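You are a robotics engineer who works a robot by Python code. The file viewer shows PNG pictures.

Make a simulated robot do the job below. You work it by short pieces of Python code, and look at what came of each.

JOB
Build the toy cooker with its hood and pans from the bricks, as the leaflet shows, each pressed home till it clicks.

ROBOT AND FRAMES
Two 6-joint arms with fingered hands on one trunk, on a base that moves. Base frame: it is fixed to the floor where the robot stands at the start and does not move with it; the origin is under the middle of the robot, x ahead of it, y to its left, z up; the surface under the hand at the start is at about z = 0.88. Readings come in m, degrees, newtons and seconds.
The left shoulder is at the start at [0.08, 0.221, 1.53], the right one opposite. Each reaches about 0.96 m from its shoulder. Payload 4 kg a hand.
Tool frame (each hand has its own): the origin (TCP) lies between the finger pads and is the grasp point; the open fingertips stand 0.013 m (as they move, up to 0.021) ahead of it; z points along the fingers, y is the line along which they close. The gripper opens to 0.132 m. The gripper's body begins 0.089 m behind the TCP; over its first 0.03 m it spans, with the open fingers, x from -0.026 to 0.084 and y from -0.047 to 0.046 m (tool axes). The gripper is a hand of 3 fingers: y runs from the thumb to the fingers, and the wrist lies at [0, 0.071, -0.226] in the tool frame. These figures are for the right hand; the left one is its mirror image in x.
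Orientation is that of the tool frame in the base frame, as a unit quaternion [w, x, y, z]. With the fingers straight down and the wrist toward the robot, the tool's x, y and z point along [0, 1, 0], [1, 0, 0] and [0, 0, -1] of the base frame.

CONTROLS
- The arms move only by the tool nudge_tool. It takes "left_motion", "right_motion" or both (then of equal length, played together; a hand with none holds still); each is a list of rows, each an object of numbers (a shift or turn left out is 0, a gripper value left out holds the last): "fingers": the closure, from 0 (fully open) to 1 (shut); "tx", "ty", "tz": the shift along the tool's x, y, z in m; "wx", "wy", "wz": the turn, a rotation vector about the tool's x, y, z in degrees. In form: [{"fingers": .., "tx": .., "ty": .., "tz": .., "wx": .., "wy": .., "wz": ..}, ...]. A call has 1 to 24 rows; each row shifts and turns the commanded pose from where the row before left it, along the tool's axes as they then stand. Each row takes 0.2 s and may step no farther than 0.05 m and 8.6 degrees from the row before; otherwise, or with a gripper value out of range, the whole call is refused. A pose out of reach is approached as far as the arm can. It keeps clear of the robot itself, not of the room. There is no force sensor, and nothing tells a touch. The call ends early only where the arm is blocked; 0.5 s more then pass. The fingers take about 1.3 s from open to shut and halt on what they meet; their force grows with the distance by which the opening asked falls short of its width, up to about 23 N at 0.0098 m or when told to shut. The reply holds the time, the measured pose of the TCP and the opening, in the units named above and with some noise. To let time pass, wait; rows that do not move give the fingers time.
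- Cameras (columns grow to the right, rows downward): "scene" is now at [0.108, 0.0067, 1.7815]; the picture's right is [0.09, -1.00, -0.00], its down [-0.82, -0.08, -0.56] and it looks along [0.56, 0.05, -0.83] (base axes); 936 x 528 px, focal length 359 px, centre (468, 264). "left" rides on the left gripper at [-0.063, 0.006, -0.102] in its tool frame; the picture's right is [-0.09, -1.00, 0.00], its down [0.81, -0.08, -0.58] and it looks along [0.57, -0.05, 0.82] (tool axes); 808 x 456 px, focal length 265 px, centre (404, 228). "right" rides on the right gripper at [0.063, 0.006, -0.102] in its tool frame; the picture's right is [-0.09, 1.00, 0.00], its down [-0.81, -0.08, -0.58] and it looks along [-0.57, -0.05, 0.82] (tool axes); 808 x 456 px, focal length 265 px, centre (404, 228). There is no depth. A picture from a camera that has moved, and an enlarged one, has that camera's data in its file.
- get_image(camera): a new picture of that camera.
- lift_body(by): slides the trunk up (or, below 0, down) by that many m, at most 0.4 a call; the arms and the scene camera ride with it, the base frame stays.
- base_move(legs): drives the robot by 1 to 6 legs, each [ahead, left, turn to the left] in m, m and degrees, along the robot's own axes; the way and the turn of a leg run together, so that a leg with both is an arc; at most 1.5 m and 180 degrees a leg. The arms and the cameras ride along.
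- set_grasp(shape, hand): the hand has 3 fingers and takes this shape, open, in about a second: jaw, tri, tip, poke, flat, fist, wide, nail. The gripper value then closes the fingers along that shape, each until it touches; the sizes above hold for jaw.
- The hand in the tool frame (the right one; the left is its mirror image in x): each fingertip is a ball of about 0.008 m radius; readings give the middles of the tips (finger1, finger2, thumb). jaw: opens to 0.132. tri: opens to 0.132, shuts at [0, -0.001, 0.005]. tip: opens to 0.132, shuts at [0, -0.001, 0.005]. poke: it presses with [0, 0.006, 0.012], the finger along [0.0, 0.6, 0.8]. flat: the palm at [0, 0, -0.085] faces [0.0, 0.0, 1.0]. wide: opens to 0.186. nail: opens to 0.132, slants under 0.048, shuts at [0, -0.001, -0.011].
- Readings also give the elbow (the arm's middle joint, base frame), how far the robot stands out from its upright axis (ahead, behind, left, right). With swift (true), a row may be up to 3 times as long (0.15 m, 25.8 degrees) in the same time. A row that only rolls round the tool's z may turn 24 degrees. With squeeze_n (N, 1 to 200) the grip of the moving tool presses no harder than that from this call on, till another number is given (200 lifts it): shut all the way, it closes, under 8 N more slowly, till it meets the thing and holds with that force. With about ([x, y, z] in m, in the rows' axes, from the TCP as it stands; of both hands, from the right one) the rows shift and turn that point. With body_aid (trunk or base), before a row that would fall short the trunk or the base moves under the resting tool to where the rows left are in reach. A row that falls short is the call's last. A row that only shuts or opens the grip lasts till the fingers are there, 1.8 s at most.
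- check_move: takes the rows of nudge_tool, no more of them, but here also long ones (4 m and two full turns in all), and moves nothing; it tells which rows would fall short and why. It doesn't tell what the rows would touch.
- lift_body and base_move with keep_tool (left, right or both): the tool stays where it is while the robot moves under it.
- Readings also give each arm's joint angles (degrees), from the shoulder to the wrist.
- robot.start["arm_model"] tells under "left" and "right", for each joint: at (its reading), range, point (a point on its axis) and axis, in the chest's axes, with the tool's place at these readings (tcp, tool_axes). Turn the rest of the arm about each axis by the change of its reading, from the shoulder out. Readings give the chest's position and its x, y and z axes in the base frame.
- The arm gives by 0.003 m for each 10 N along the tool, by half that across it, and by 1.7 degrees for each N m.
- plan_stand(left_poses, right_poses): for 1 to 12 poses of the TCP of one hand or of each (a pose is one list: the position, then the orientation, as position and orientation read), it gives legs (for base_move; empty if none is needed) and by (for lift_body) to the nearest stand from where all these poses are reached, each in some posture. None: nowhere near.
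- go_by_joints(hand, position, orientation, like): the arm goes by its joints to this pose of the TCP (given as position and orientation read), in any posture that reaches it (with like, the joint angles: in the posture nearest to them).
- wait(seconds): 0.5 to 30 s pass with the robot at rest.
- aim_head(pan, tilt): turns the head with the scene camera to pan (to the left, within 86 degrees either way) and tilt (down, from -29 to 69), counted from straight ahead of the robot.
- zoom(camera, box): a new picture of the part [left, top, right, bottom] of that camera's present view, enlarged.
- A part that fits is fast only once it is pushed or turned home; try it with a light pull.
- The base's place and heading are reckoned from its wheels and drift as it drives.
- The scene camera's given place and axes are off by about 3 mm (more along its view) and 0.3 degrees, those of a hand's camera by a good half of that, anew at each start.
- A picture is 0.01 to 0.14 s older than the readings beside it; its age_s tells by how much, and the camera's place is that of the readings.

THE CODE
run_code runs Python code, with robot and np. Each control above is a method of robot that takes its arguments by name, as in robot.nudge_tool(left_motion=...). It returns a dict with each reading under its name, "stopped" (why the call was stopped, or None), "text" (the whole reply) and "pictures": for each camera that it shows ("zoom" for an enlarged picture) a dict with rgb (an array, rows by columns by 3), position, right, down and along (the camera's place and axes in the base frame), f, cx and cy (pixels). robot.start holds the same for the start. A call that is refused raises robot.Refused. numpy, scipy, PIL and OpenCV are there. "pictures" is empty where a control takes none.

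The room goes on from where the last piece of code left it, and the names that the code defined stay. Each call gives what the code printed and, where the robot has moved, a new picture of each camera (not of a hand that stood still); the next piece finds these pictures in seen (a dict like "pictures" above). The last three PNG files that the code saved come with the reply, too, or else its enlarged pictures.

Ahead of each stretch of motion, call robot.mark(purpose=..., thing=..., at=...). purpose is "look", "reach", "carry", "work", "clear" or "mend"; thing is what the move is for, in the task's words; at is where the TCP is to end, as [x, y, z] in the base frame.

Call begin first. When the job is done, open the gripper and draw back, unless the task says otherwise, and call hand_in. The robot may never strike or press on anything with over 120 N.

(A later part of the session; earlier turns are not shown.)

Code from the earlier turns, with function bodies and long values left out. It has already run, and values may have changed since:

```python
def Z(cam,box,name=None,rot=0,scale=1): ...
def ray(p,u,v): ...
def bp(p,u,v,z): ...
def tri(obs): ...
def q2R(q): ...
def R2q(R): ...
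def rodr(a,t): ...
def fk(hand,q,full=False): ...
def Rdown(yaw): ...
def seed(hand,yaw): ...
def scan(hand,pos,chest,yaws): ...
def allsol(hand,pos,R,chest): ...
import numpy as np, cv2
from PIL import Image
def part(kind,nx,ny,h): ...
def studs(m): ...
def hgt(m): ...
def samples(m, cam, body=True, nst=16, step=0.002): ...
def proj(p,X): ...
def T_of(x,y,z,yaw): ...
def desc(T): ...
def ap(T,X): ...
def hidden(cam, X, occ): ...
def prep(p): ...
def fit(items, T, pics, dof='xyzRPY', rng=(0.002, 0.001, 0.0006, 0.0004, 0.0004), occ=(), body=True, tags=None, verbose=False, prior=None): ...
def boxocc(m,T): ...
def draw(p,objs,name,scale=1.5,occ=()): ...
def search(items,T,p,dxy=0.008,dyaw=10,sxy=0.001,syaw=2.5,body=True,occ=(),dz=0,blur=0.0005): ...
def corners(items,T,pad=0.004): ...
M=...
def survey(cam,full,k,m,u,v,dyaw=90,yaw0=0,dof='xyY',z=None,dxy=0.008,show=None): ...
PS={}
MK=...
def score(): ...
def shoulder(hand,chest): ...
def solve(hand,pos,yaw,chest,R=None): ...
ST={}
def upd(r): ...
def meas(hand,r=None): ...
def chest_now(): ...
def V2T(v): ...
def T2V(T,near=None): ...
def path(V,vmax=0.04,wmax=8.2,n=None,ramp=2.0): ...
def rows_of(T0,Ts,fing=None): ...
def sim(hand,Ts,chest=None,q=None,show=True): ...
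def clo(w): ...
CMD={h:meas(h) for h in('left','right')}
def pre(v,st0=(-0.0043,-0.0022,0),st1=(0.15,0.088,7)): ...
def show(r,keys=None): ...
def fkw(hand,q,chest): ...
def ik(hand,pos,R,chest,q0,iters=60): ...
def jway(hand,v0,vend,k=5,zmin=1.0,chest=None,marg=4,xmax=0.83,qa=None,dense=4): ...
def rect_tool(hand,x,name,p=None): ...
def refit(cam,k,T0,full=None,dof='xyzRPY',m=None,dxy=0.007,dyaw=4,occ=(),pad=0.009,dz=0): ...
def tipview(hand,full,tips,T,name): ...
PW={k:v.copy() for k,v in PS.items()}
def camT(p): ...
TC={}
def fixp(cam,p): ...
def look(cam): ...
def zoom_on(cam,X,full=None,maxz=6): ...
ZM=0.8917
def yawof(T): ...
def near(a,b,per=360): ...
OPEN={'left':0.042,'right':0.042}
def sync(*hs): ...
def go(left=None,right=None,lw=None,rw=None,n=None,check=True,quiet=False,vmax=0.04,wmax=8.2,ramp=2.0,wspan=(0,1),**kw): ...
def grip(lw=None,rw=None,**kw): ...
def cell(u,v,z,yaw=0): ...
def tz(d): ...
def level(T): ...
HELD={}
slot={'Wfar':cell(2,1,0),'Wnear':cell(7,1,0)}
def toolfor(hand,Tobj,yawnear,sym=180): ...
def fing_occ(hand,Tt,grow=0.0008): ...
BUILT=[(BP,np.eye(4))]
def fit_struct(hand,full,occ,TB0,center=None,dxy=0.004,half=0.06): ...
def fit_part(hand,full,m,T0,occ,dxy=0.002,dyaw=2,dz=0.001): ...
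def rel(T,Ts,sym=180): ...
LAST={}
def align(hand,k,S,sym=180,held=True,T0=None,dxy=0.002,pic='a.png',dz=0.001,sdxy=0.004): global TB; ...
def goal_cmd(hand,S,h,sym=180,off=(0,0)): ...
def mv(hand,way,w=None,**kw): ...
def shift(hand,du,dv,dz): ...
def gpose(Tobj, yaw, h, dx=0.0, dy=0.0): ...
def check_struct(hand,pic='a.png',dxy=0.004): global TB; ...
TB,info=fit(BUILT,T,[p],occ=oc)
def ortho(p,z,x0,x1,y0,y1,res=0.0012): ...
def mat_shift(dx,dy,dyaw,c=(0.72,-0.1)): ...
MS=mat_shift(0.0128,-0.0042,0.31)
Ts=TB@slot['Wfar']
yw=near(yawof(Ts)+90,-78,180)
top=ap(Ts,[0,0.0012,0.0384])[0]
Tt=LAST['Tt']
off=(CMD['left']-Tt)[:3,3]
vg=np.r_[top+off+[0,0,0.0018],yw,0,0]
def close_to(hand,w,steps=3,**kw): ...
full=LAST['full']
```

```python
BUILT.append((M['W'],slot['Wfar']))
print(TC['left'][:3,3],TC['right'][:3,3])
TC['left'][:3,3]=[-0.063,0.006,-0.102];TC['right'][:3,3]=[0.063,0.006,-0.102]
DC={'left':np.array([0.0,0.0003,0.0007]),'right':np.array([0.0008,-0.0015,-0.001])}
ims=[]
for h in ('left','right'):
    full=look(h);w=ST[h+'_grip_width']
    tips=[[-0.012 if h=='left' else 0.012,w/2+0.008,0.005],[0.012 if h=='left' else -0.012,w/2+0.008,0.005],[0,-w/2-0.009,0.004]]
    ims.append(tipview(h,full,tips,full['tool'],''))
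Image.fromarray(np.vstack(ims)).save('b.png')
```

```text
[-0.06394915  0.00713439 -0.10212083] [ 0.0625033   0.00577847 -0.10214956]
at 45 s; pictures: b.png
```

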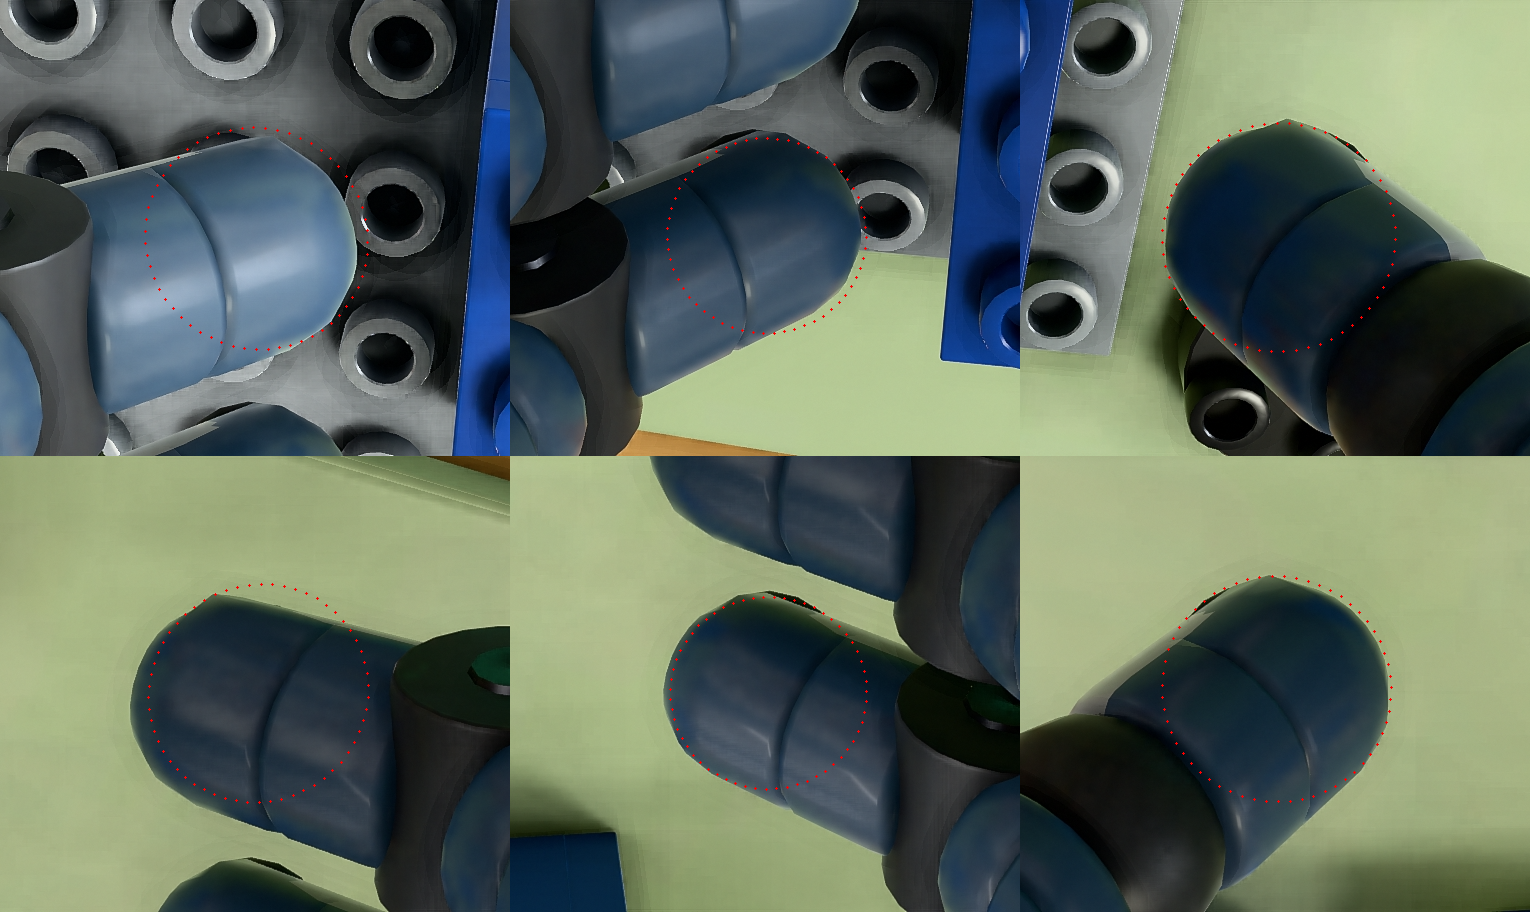

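```python
DC['left'][1]=0.0;DC['right'][1]=-0.0009
def measure_loose(hand,k,dxy=0.006,dyaw=4,pic='a.png',dof='xyzY'):
    full=look(hand);oc=fing_occ(hand,full['tool'])
    T0=PW[k].copy();T0[2,3]=ZM
    PW[k],p=refit(hand,k,T0,full,dof=dof,dxy=dxy,dyaw=dyaw,occ=oc,pad=0.008,dz=0.001)
    LAST.update(T=PW[k],Tt=full['tool'],full=full,p=p)
    if pic: draw(p,[(M[MK[k]],PW[k])],pic,occ=oc)
    print('  in tool:',desc(np.linalg.inv(full['tool'])@PW[k]))
def grasp_cmd(hand,yaw,h,dx=0,dy=0,tilt=None):
    # command that puts the tool (as the last picture saw it) on the last measured part
    T=LAST['T'];R=Rdown(yaw);p=T[:3,3]+R[:,0]*dx+R[:,1]*dy+[0,0,h+0.005]
    Tg=V2T(np.r_[p,yaw,0,0])
    if tilt is not None: Tg=Tg@tilt
    return T2V(CMD[hand]@np.linalg.inv(LAST['Tt'])@Tg,yaw)
vg=gpose(PW['B24a'],near(yawof(PW['B24a'])+90,-115,180),0.013,dx=0.0105)
c=T2V(CMD['left'],-78)
robot.mark(purpose='reach',thing='blue 2x4 brick',at=list(vg[:3]))
way=[c+[0,0,0.025,0,0,0],np.r_[(c[:2]+vg[:2])/2,0.99,(c[3:]+vg[3:])/2],vg+[0,0,0.06,0,0,0],vg+[0,0,0.036,0,0,0]]
r=mv('left',way,vmax=0.025)
measure_loose('left','B24a')
```

```text
t 47.6 left 12 rows; meas [   0.5801    0.2515    0.947  -115.2937   -0.2486   -0.0616] err mm [-2.7  0.5  1.3] w 0.0332 chest z 1.5313
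left B24a xyz 0.5721 0.2584 0.8911 yaw -25.30 pitch 0.00 roll 0.00 {'n': 381, 'inl': 0.895, 'rms': 0.049} 0.62
  in tool: xyz -0.0104 -0.0022 0.0551 yaw 0.10 pitch -0.17 roll -179.88
at 48 s; pictures: scene, left, a.png
```

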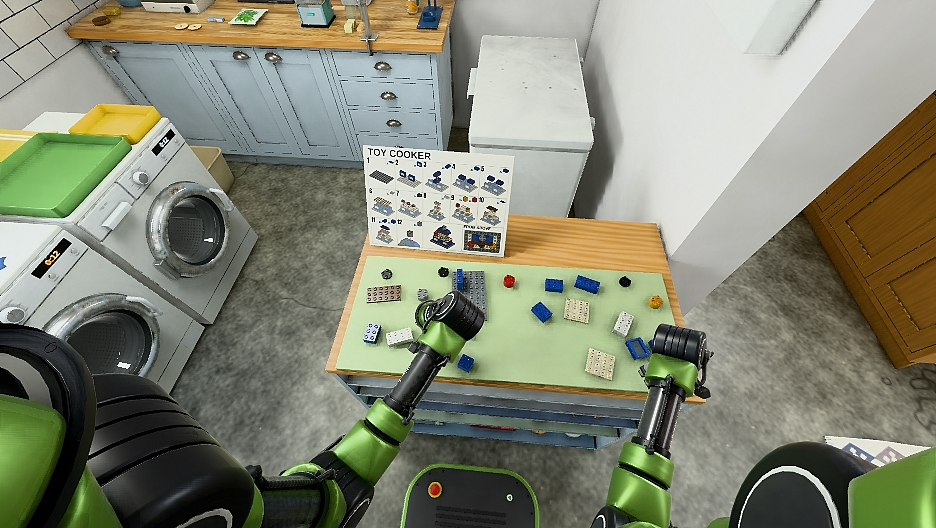

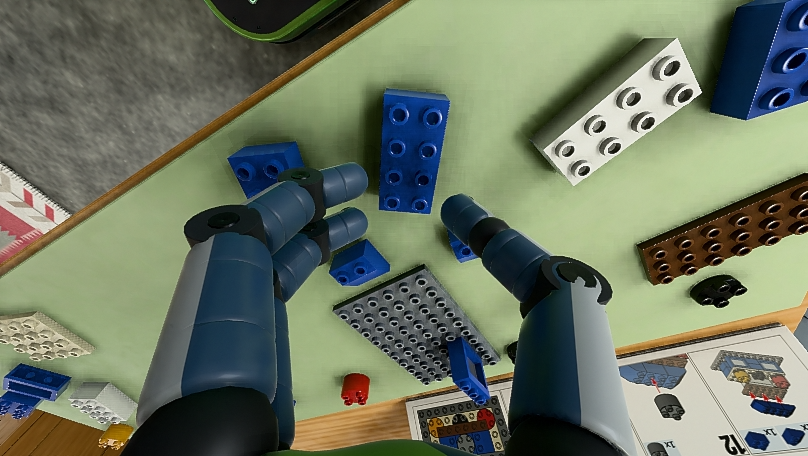

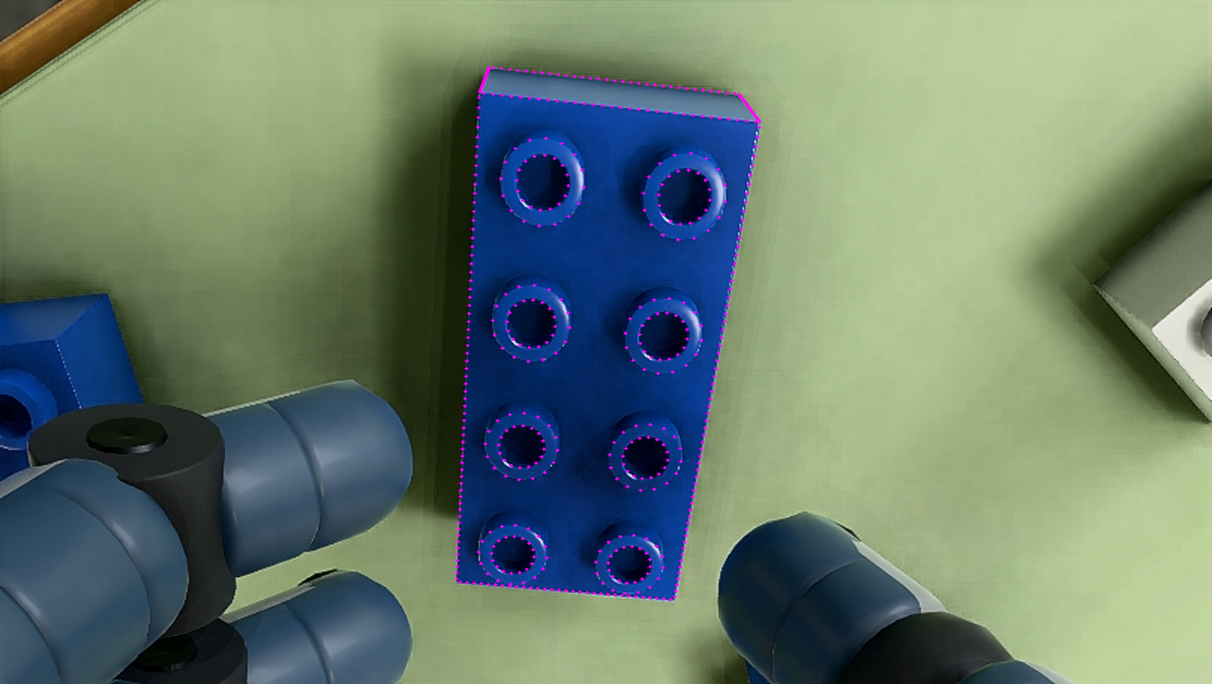

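```python
def go(left=None,right=None,lw=None,rw=None,n=None,check=True,quiet=False,vmax=0.04,wmax=8.2,ramp=2.0,wrow=0,**kw):
    W={'left':left,'right':right};Wd={'left':lw,'right':rw};V={}
    for h in W:
        if W[h] is not None:
            v0=T2V(CMD[h],W[h][0][3]);V[h]=[v0]+list(W[h])
    if n is None: n=max(len(path(V[h],vmax,wmax,ramp=ramp)) for h in V)
    Ts={h:path(V[h],vmax,wmax,n=n,ramp=ramp) for h in V};R_={}
    for h in V:
        f=[None]*n
        if Wd[h] is not None and abs(Wd[h]-OPEN[h])>0.0035: f[min(n-1,wrow)]=clo(Wd[h]);OPEN[h]=Wd[h]
        R_[h]=rows_of(CMD[h],Ts[h],f)
    nch=int(np.ceil(n/24));cuts=[round(n*i/nch) for i in range(nch+1)]
    for a,b in zip(cuts[:-1],cuts[1:]):
        arg={h+'_motion':R_[h][a:b] for h in V}
        if check:
            ck=robot.check_move(**arg)['text']
            if 'every row is in reach' not in ck: print(ck);raise RuntimeError('not in reach')
        r=upd(robot.nudge_tool(**arg,**kw))
        for h in V: CMD[h]=Ts[h][b-1]
        if r['stopped']: print('STOPPED',r['stopped'],r['text']);break
    if not quiet:
        for h in V: print(' t',r['clock'],h,n,'rows; meas',T2V(meas(h)).round(4),'err mm',((meas(h)-CMD[h])[:3,3]*1000).round(1),'w',r[h+'_grip_width'],'chest z',r['chest position'][2])
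    return r
vg=grasp_cmd('left',near(yawof(PW['B24a'])+90,-115,180),0.0125,dx=0.0105)
r=mv('left',[vg+[0,0,0.028,0,0,0],vg],w=0.05,vmax=0.008)
measure_loose('left','B24a',dxy=0.003,pic=None);print(ST['left_fingertips'])
```

```text
t 49.3 left 6 rows; meas [   0.5816    0.2538    0.9092 -115.1819    0.2736    0.1737] err mm [-2.2  0.9  1.1] w 0.0487 chest z 1.5296
left B24a xyz 0.5735 0.2591 0.8911 yaw -25.29 pitch 0.00 roll 0.00 {'n': 375, 'inl': 0.896, 'rms': 0.046} 0.6
  in tool: xyz -0.0093 0.0004 0.0179 yaw 0.13 pitch 0.13 roll 179.81
[[-0.0121, 0.0334, 0.005], [0.0115, 0.032, 0.0062], [0.0005, -0.0335, 0.0056]]
at 49 s; pictures: scene, left, 241_zoom.png
```

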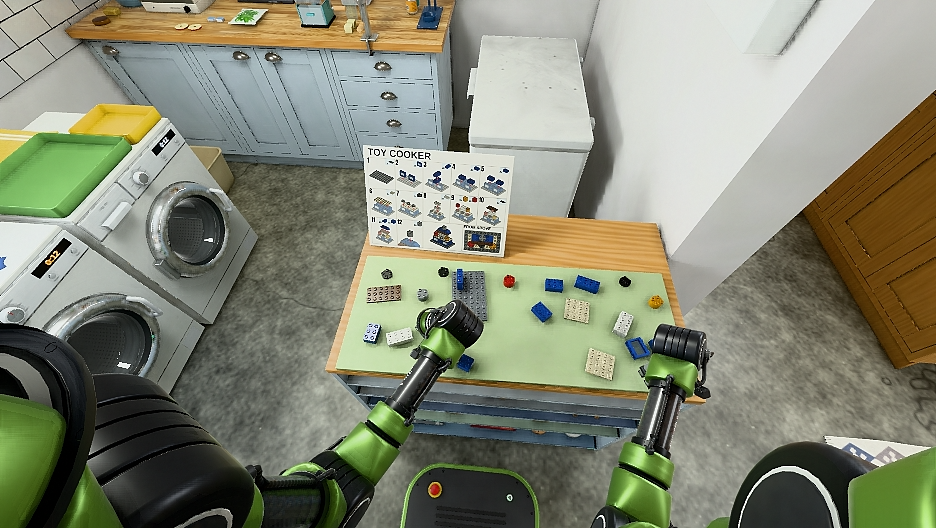

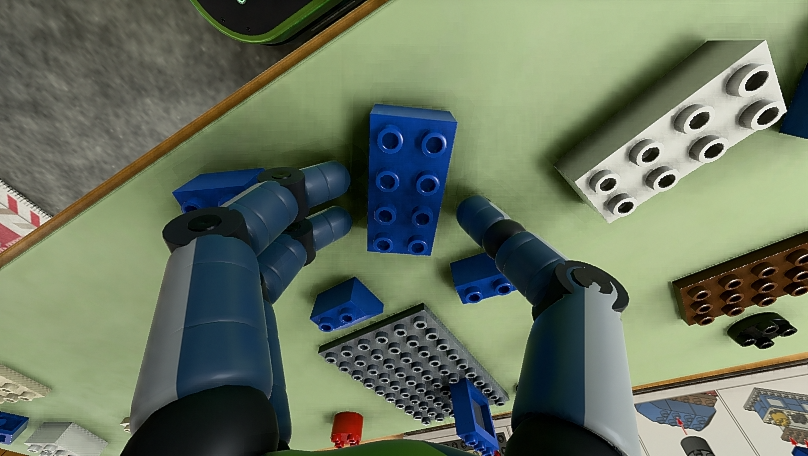

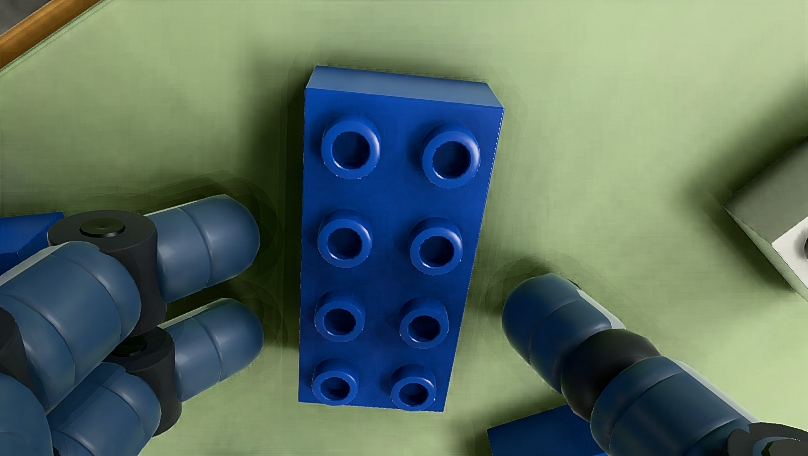

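```python
def shut(hand,f):
    r=upd(robot.nudge_tool(**{hand+'_motion':[{'fingers':1.0}]},squeeze_n=f));OPEN[hand]=0.0
    t=np.array(r[hand+'_fingertips']);print(' t',r['clock'],'w',r[hand+'_grip_width'],'tips',t.tolist(),'gap %.4f'%((t[0,1]+t[1,1])/2-t[2,1]-0.017),r['stopped']);return r
def measure_held(hand,k,T0=None,dxy=0.002,pic='a.png',dz=0.002,dyaw=2):
    full=look(hand);Tt=full['tool'];m=M[MK[k]];oc=fing_occ(hand,Tt)
    T,ip,p=fit_part(hand,full,m,Tt@HELD[hand] if T0 is None else T0,oc,dxy=dxy,dz=dz,dyaw=dyaw)
    H=np.linalg.inv(Tt)@T;print(' in-hand change',rel(H,HELD[hand],360).round(2),'| now',desc(H),'inl %.2f'%ip['inl']);HELD[hand]=H
    LAST.update(T=T,Tt=Tt,full=full,p=p)
    if pic: draw(p,[(m,T)],pic,occ=oc)
HELD['left']=np.linalg.inv(LAST['Tt'])@LAST['T']
r=shut('left',6)
measure_held('left','B24a')
```

```text
t 50.8 w 0.021 tips [[-0.0122, 0.0195, 0.0052], [0.0122, 0.0209, 0.0056], [-0.0003, -0.022, 0.0055]] gap 0.0252 None
 in-hand change [-0.25  1.25 -2.94 -0.08 -0.32  0.82] | now xyz -0.0095 -0.0008 0.0208 yaw -0.69 pitch 0.45 roll 179.73 inl 0.93
at 51 s; pictures: scene, left, a.png
```

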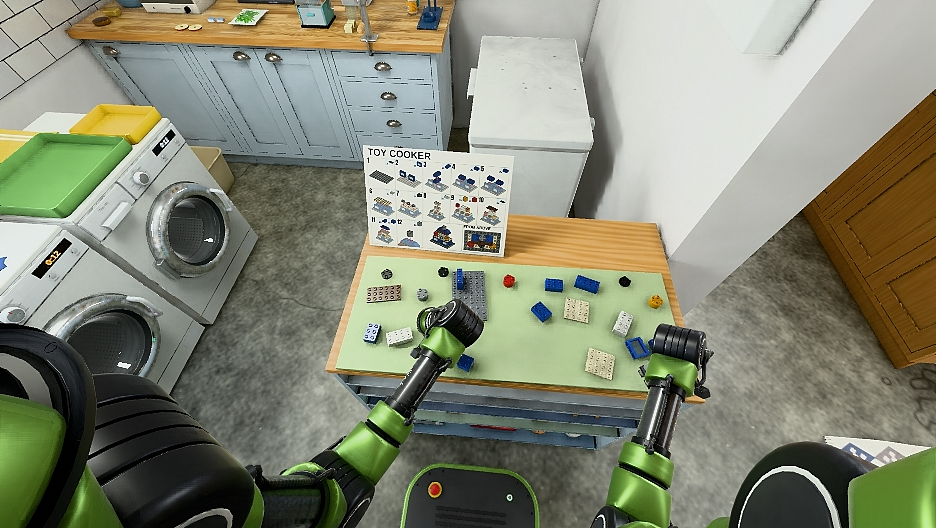

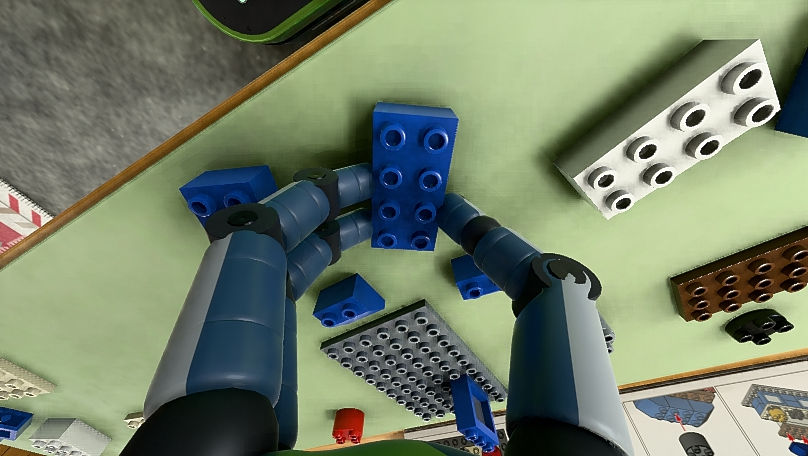

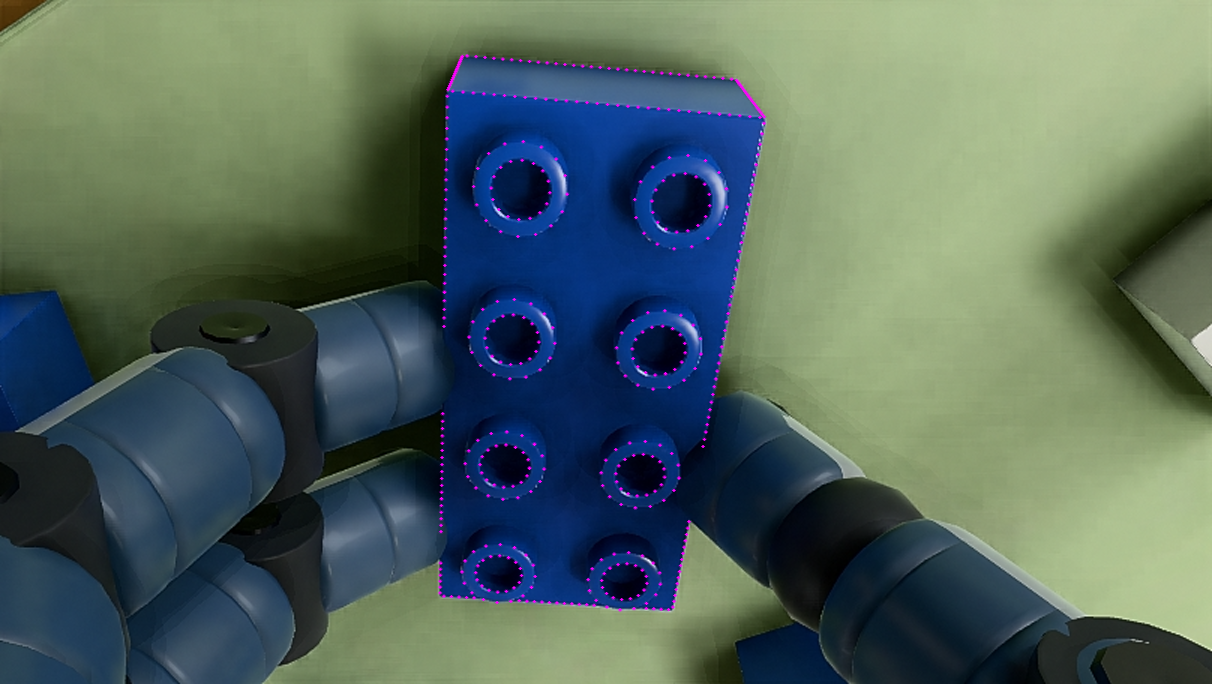

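```python
c=T2V(CMD['left'],-115)
vp=np.array([0.665,0.385,0.985,-160,0,0])
robot.mark(purpose='carry',thing='blue 2x4 brick',at=list(vp[:3]))
way=[c+[0,0,0.035,0,0,0],np.r_[(c[:2]*0.6+vp[:2]*0.4),0.978,-133,0,0],vp]
r=mv('left',way,vmax=0.025);print(r['left_fingertips'])
measure_held('left','B24a')
```

```text
t 53.9 left 10 rows; meas [   0.6624    0.3885    0.9847 -160.0497   -0.2253   -0.1219] err mm [-2.6  3.5 -0.3] w 0.02 chest z 1.5301
[[-0.0122, 0.0195, 0.0052], [0.0125, 0.0183, 0.005], [0.0, -0.0181, 0.0045]]
 in-hand change [ 0.41 -1.37  0.43  1.85 -1.46 -0.74] | now xyz -0.0091 0.0005 0.0204 yaw 0.06 pitch 1.90 roll -178.41 inl 0.90
at 54 s; pictures: scene, left, a.png
```

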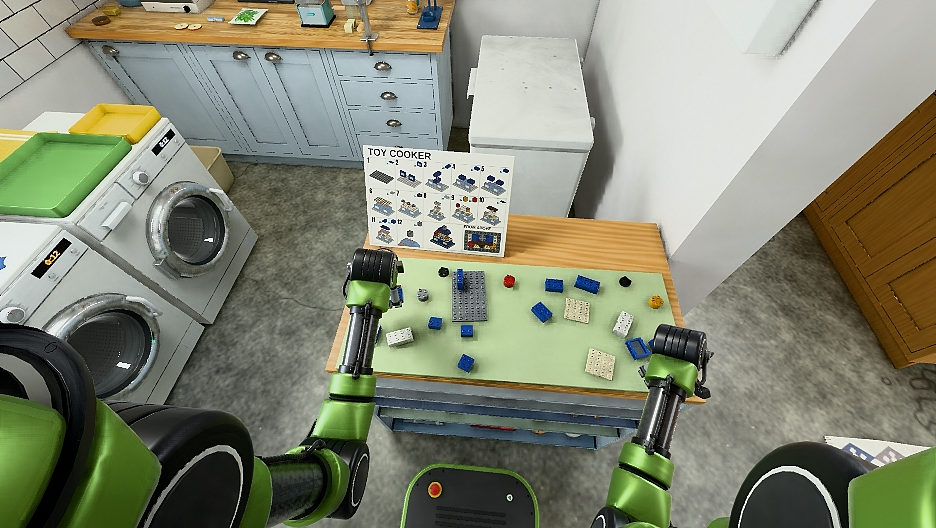

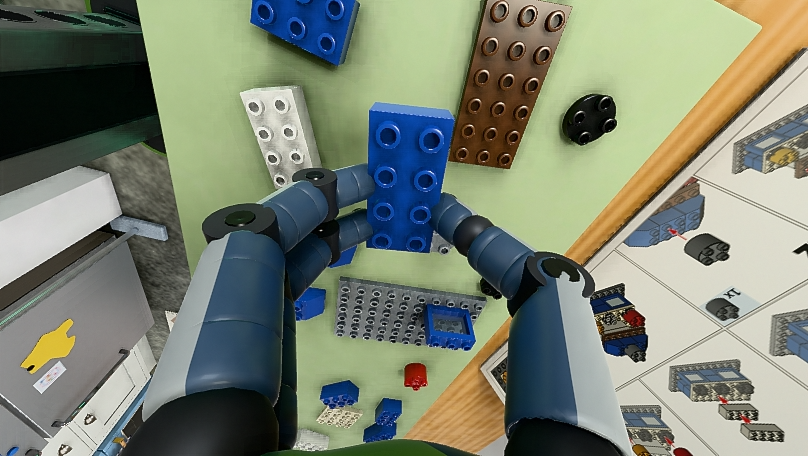

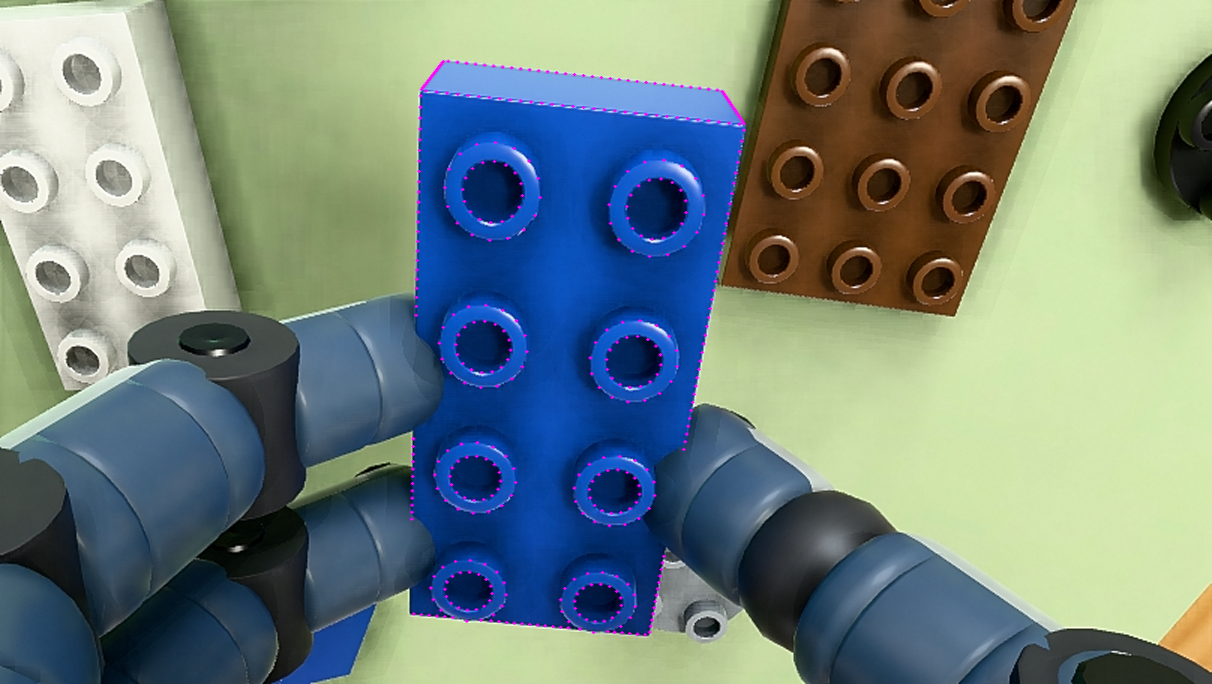

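```python
_studs=studs
def studs(m):
    if m.get('plain'): return np.array([[1.0,1.0]])   # a dummy far outside every picture
    return _studs(m)
M['Wflat']=dict(kind='box',nx=3,ny=0.0389/0.016,h=0.0156,plain=True);MK['Wf']='Wflat'
fR=look('right')
p=zoom_on('right',corners(M['Wflat'],T_of(0.685,-0.247,ZM,28),0.02),fR)
X=bp(fR,424,272,ZM+0.0156);print(X)
T=T_of(X[0],X[1],ZM,25)
T,s_=search(M['Wflat'],T,p,dxy=0.012,dyaw=15,sxy=0.001,syaw=2)
T,info=fit(M['Wflat'],T,[p],dof='xyzY',tags=(2,3,4));print(desc(T),info,s_);PW['Wf']=T
for k in ('Wh1','B23c'): PW[k],_=refit('right',k,PW[k],fR,dof='xyzY',occ=fing_occ('right',fR['tool']))
draw(p,[(M['Wflat'],T),(M['B24'],PW['Wh1']),(M['B23'],PW['B23c'])],'a.png')
print(T2V(fR['tool']),T2V(CMD['right']))
```

```text
[ 0.66497068 -0.23943748  0.9073    ]
xyz 0.6720 -0.2499 0.8925 yaw 27.45 pitch 0.00 roll 0.00 {'n': 117, 'inl': 0.5726495726495726, 'rms': 0.03867394151861717} 0.2847689410549381
right Wh1 xyz 0.7436 -0.2102 0.8923 yaw -20.53 pitch 0.00 roll 0.00 {'n': 396, 'inl': 0.758, 'rms': 0.048} 0.4
right B23c xyz 0.7040 -0.3033 0.8923 yaw -67.37 pitch 0.00 roll 0.00 {'n': 193, 'inl': 0.938, 'rms': 0.041} 0.48
[  0.61058764  -0.27669789   0.93478879 118.22441737  -0.11556171  -0.13524367] [  0.61241692  -0.27535357   0.932      118.20831764   0.           0.        ]
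at 54 s; pictures: a.png
```

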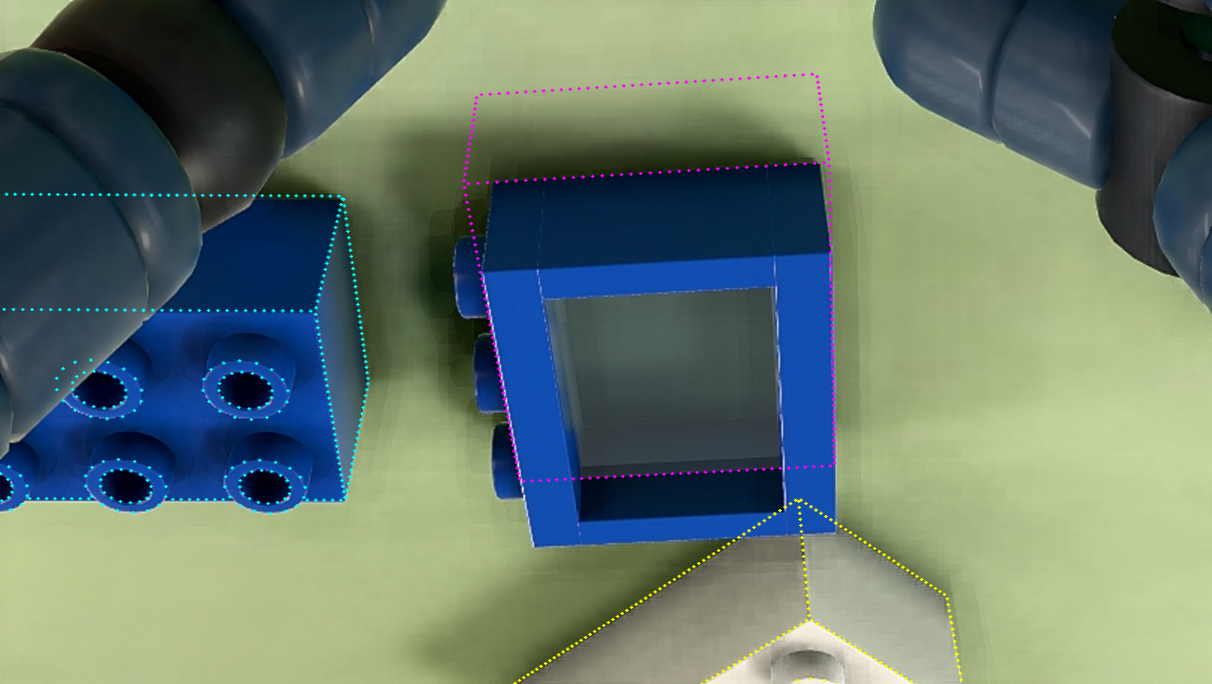

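```python
T=PW['Wf']@T_of(0.0165,0,0,0)
T,s_=search(M['Wflat'],T,p,dxy=0.004,dyaw=3,sxy=0.001,syaw=1)
T,info=fit(M['Wflat'],T,[p],dof='xyzY',tags=(2,3,4));print(desc(T),info,s_);PW['Wf']=T
draw(p,[(M['Wflat'],T)],'a.png',1)
def Ry(a):
    T=np.eye(4);T[:3,:3]=rodr([0,1,0],np.radians(a));return T
def Rx(a):
    T=np.eye(4);T[:3,:3]=rodr([1,0,0],np.radians(a));return T
ch=chest_now()
q0,m=solve('right',[T[0,3],T[1,3],0.906],-152.5,ch);print('pick',q0.round(),m)
for pos in ((0.63,0.03),(0.66,0.06),(0.62,-0.02)):
  for hd in (20,35,50,65):
    Tg=V2T([pos[0],pos[1],0.916,hd-90-180+180-0,0,0]) if False else V2T([pos[0],pos[1],0.916,hd-90,0,0])@Ry(76)
    q=q0.copy()
    q,e,m=ik('right',Tg[:3,3],Tg[:3,:3],ch,[ -10,10,70,80,-40,0],100)
    P=fk('right',q,True)[2];Rc=rodr([0,0,1],np.radians(ch[3]))
    print(pos,hd,'z',Tg[:3,2].round(2),'x',Tg[:3,0].round(2),q.round(),round(e,4),int(m.min()),'wrist',ap(Tg,[0,0.071,-0.226])[0].round(3),'regrip',int(solve('right',[pos[0],pos[1],0.93],hd-180,ch)[1]))
```

```text
xyz 0.6834 -0.2440 0.8924 yaw 27.40 pitch 0.00 roll 0.00 {'n': 117, 'inl': 0.9316239316239316, 'rms': 0.056751498416405054} 0.4748182155399961
pick [ 30.   1.  91.  32. -68. 123.] 47.05697267536101
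(0.63, 0.03) 20 z [ 0.91  0.33 -0.24] x [0.23 0.08 0.97] [  4. -21.  82.  96. -57. -18.] 0.0 45 wrist [ 0.448 -0.112  0.971] regrip -4
(0.63, 0.03) 35 z [ 0.79  0.56 -0.24] x [0.2  0.14 0.97] [ 15. -15.  78.  83. -80. -16.] 0.0 35 wrist [ 0.491 -0.154  0.971] regrip 9
(0.63, 0.03) 50 z [ 0.62  0.74 -0.24] x [0.16 0.19 0.97] [ 19.  -6.  70.  74. -97. -19.] 0.0 17 wrist [ 0.543 -0.184  0.971] regrip 29
(0.63, 0.03) 65 z [ 0.41  0.88 -0.24] x [0.1  0.22 0.97] [  20.    3.   60.   66. -110.  -25.] 0.0 5 wrist [ 0.602 -0.199  0.971] regrip 43
(0.66, 0.06) 20 z [ 0.91  0.33 -0.24] x [0.23 0.08 0.97] [ -4. -16.  79.  99. -50. -17.] 0.0 49 wrist [ 0.478 -0.082  0.971] regrip -1
(0.66, 0.06) 35 z [ 0.79  0.56 -0.24] x [0.2  0.14 0.97] [  7. -11.  74.  86. -73. -15.] 0.0 41 wrist [ 0.521 -0.124  0.971] regrip 6
(0.66, 0.06) 50 z [ 0.62  0.74 -0.24] x [0.16 0.19 0.97] [ 13.  -3.  66.  77. -91. -18.] 0.0 23 wrist [ 0.573 -0.154  0.971] regrip 26
(0.66, 0.06) 65 z [ 0.41  0.88 -0.24] x [0.1  0.22 0.97] [  14.    8.   54.   69. -105.  -24.] 0.0 10 wrist [ 0.632 -0.169  0.971] regrip 43
(0.62, -0.02) 20 z [ 0.91  0.33 -0.24] x [0.23 0.08 0.97] [ 20. -22.  83.  88. -71. -18.] 0.0 44 wrist [ 0.438 -0.162  0.971] regrip -1
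(0.62, -0.02) 35 z [ 0.79  0.56 -0.24] x [0.2  0.14 0.97] [ 27. -14.  78.  77. -91. -18.] 0.0 24 wrist [ 0.481 -0.204  0.971] regrip 19
(0.62, -0.02) 50 z [ 0.62  0.74 -0.24] x [0.16 0.19 0.97] [  29.   -6.   70.   69. -106.  -22.] 0.0 9 wrist [ 0.533 -0.234  0.971] regrip 37
(0.62, -0.02) 65 z [ 0.41  0.88 -0.24] x [0.1  0.22 0.97] [  28.    4.   59.   61. -116.  -28.] 0.0 -1 wrist [ 0.592 -0.249  0.971] regrip 39
at 54 s; pictures: a.png
```

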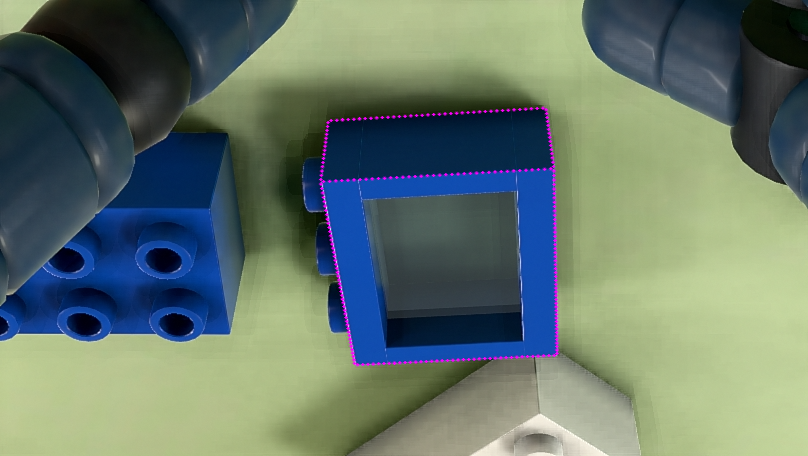

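```python
Tf=PW['Wf'];yawf=near(yawof(Tf),-152,180)
Tg=V2T(gpose(Tf,yawf,0.009,dx=0.003))@Ry(-5);vg=T2V(Tg,yawf);print(vg)
c=T2V(CMD['right'],118)
v0=np.r_[c[:2],0.985,105,0,0];v1=np.r_[vg[:2],0.985,-135,0,0]
w=jway('right',v0,v1,k=7,zmin=0.99,marg=6);print(np.round(w[1::4],3))
way=[c+[0,0,0.025,0,0,0],v0]+w+[v1,vg+[0,0,0.05,0,0,0]]
Ts=path([c]+way);m,Q=sim('right',Ts)
print(min(T[2,3] for T in Ts[3:]))
```

```text
[   0.68478512   -0.24668594    0.9057     -152.59922678    4.43904587    2.30105883]
[[   0.624   -0.281    0.987   90.184    0.348   -8.075]
 [   0.647   -0.294    0.991   60.694   -1.802  -23.251]
 [   0.67    -0.293    0.99    30.347   -4.98   -34.433]
 [   0.689   -0.282    0.99    -0.373   -9.26   -39.813]
 [   0.704   -0.267    0.991  -31.206  -13.017  -39.112]
 [   0.708   -0.251    0.99   -61.527  -13.515  -31.81 ]
 [   0.704   -0.244    0.99   -91.414  -10.236  -20.725]
 [   0.691   -0.247    0.987 -120.487   -4.637   -6.602]]
right 37 margins [38, 35, 29, 29, 28, 26, 25, 24, 22, 21, 19, 18, 16, 15, 14, 13, 12, 11, 11, 11, 11, 11, 12, 12, 13, 14, 16, 17, 18, 20, 21, 22, 24, 25, 28, 33, 36] end q [ 32   4  96  34 -79 128]
0.9557000000000002
at 54 s; pictures: none, as the robot has not moved
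```

```python
robot.mark(purpose='mend',thing='fallen window brick',at=list(vg[:3]))
r=go(right=way,rw=0.062,wrow=6)
full=look('right');oc=fing_occ('right',full['tool'])
p=zoom_on('right',corners(M['Wflat'],PW['Wf'],0.015),full)
T,s_=search(M['Wflat'],PW['Wf'],p,dxy=0.005,dyaw=3,sxy=0.001,syaw=1,occ=oc)
T,info=fit(M['Wflat'],T,[p],dof='xyzY',tags=(2,3,4),occ=oc);print(desc(T),info,s_);PW['Wf']=T
draw(p,[(M['Wflat'],T),(M['B24'],PW['Wh1'])],'a.png');LAST.update(T=T,Tt=full['tool']);print(T2V(full['tool']))
```

```text
t 63.0 right 37 rows; meas [   0.6859   -0.248     0.9554 -152.7341    4.6546    2.1298] err mm [ 1.1 -1.3 -0.3] w 0.0616 chest z 1.5301
xyz 0.6844 -0.2426 0.8906 yaw 27.35 pitch 0.00 roll 0.00 {'n': 121, 'inl': 0.859504132231405, 'rms': 0.04550429181486969} 0.36628953507070944
[   0.6851977    -0.24744863    0.95458824 -152.80438895    4.55144395    2.04984866]
at 63 s; pictures: scene, right, a.png
```

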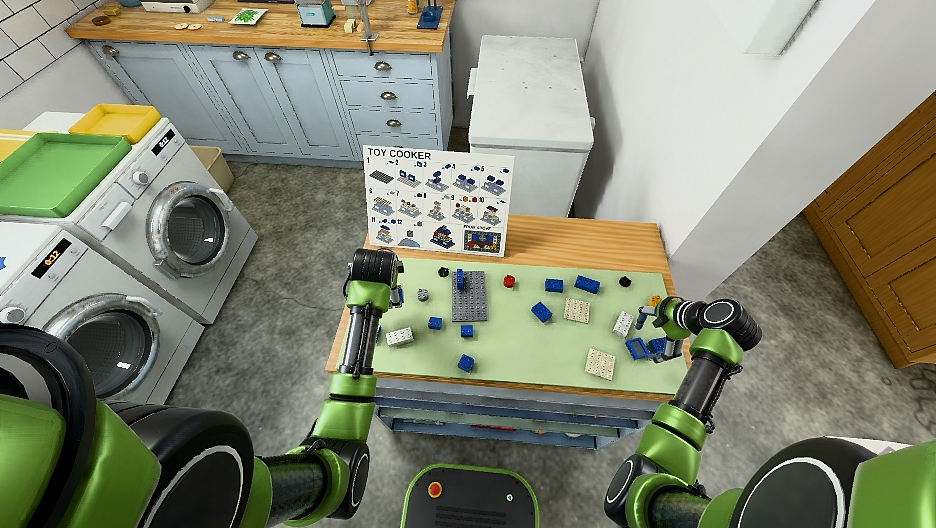

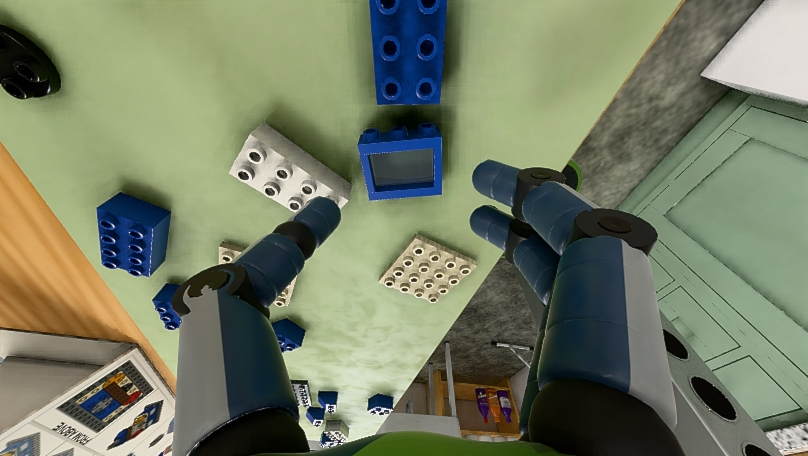

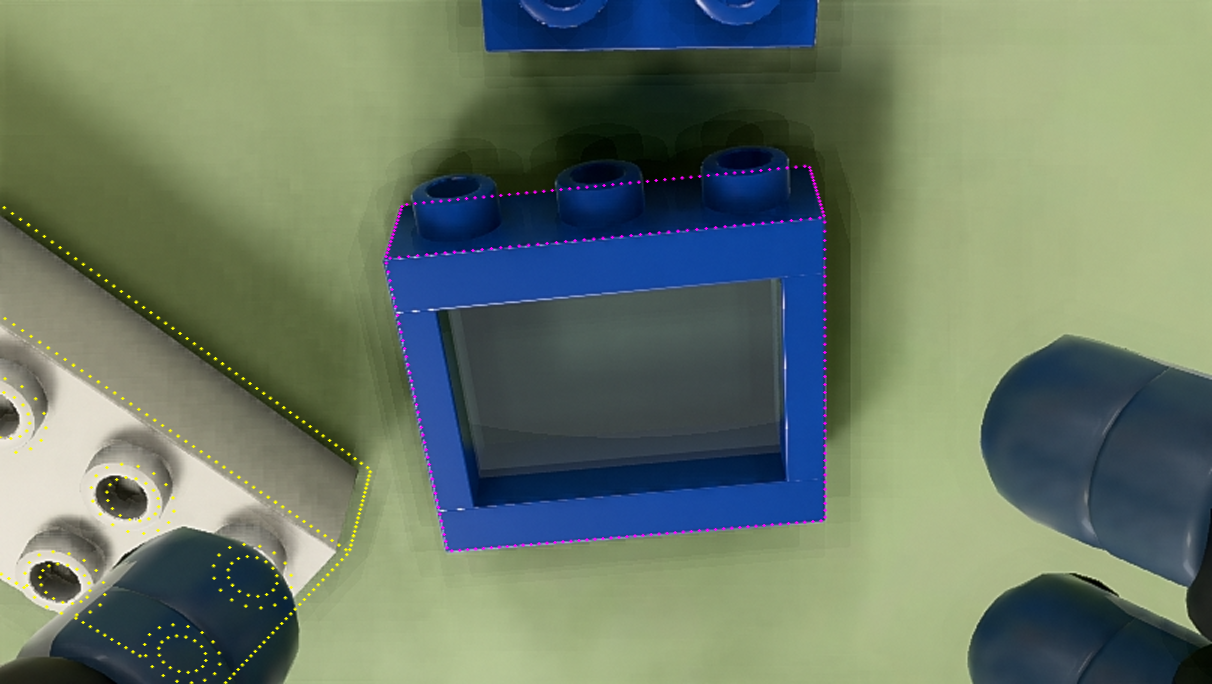

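```python
vg=grasp_cmd('right',near(yawof(T),-152,180),0.0088,dx=0.0045,dy=0.004,tilt=Ry(-5))
r=mv('right',[vg+[0,0,0.028,0,0,0],vg],vmax=0.008,check=False)
full=look('right');oc=fing_occ('right',full['tool'])
T,info,p=fit_part('right',full,M['Wflat'],PW['Wf'],oc,dxy=0.003,dz=0.002);print(desc(T),info,desc(np.linalg.inv(full['tool'])@T))
HELD['right']=np.linalg.inv(full['tool'])@T
draw(p,[(M['Wflat'],T)],'a.png')
```

```text
t 65.2 right 8 rows; meas [   0.6824   -0.2483    0.9068 -152.3209    4.2745    2.6389] err mm [ 0.1 -0.5  1.2] w 0.0621 chest z 1.5298
xyz 0.6845 -0.2433 0.8913 yaw 27.14 pitch -0.25 roll -0.15 {'n': 121, 'inl': 0.8099173553719008, 'rms': 0.03691711006192161} xyz -0.0030 -0.0042 0.0155 yaw -89.64 pitch 0.42 roll 174.90
at 65 s; pictures: scene, right, a.png
```

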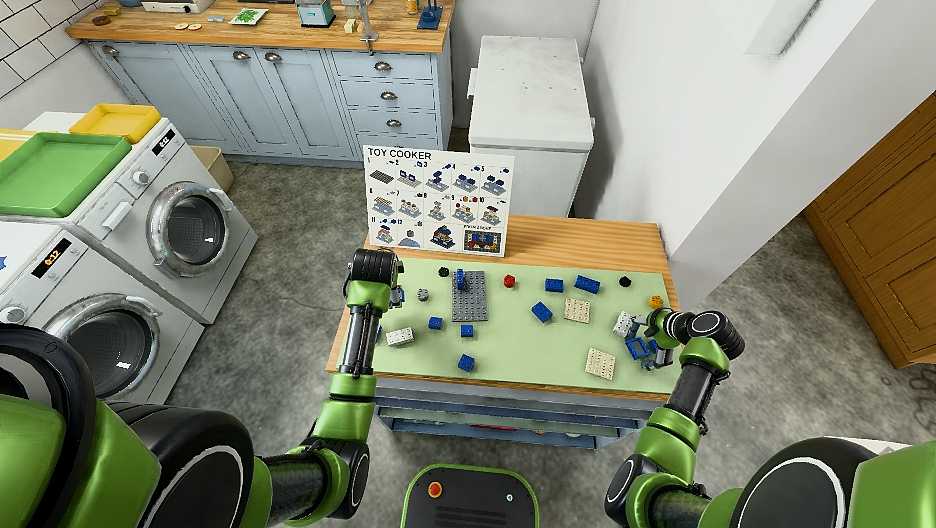

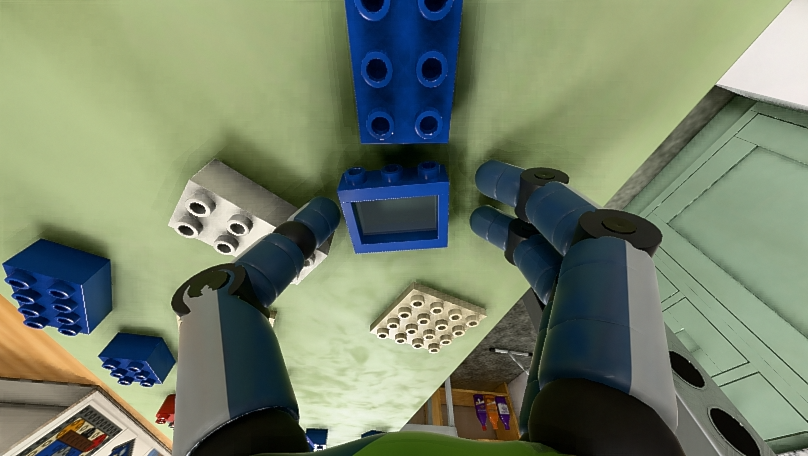

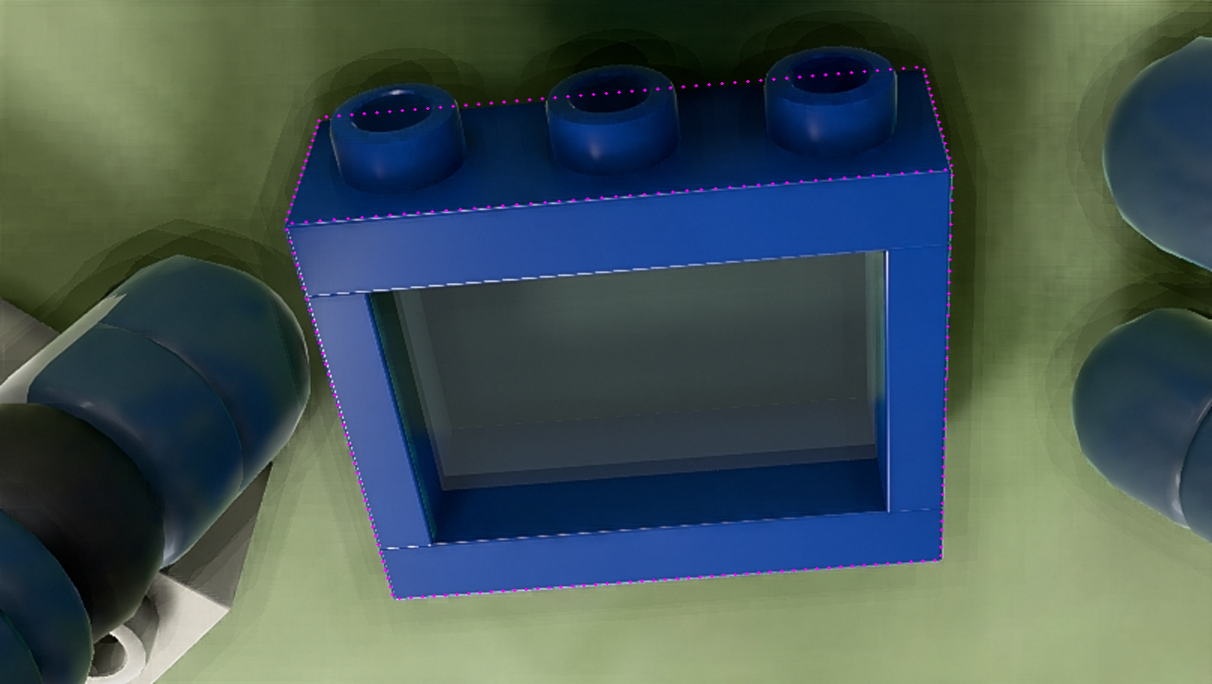

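```python
r=mv('right',[shift('right',0,0,-0.0015)],n=1,check=False,quiet=True)
r=shut('right',4)
measure_held('right','Wf',dxy=0.006,dz=0.003)
```

```text
t 66.7 w 0.0466 tips [[0.012, 0.0332, 0.0051], [-0.012, 0.0302, 0.0053], [0.0002, -0.0308, 0.0047]] gap 0.0455 None
 in-hand change [-4.16  0.2   0.34 -0.05  0.16 -0.8 ] | now xyz -0.0032 -0.0001 0.0152 yaw -88.83 pitch 0.34 roll 174.86 inl 0.78
at 67 s; pictures: scene, right, a.png
```

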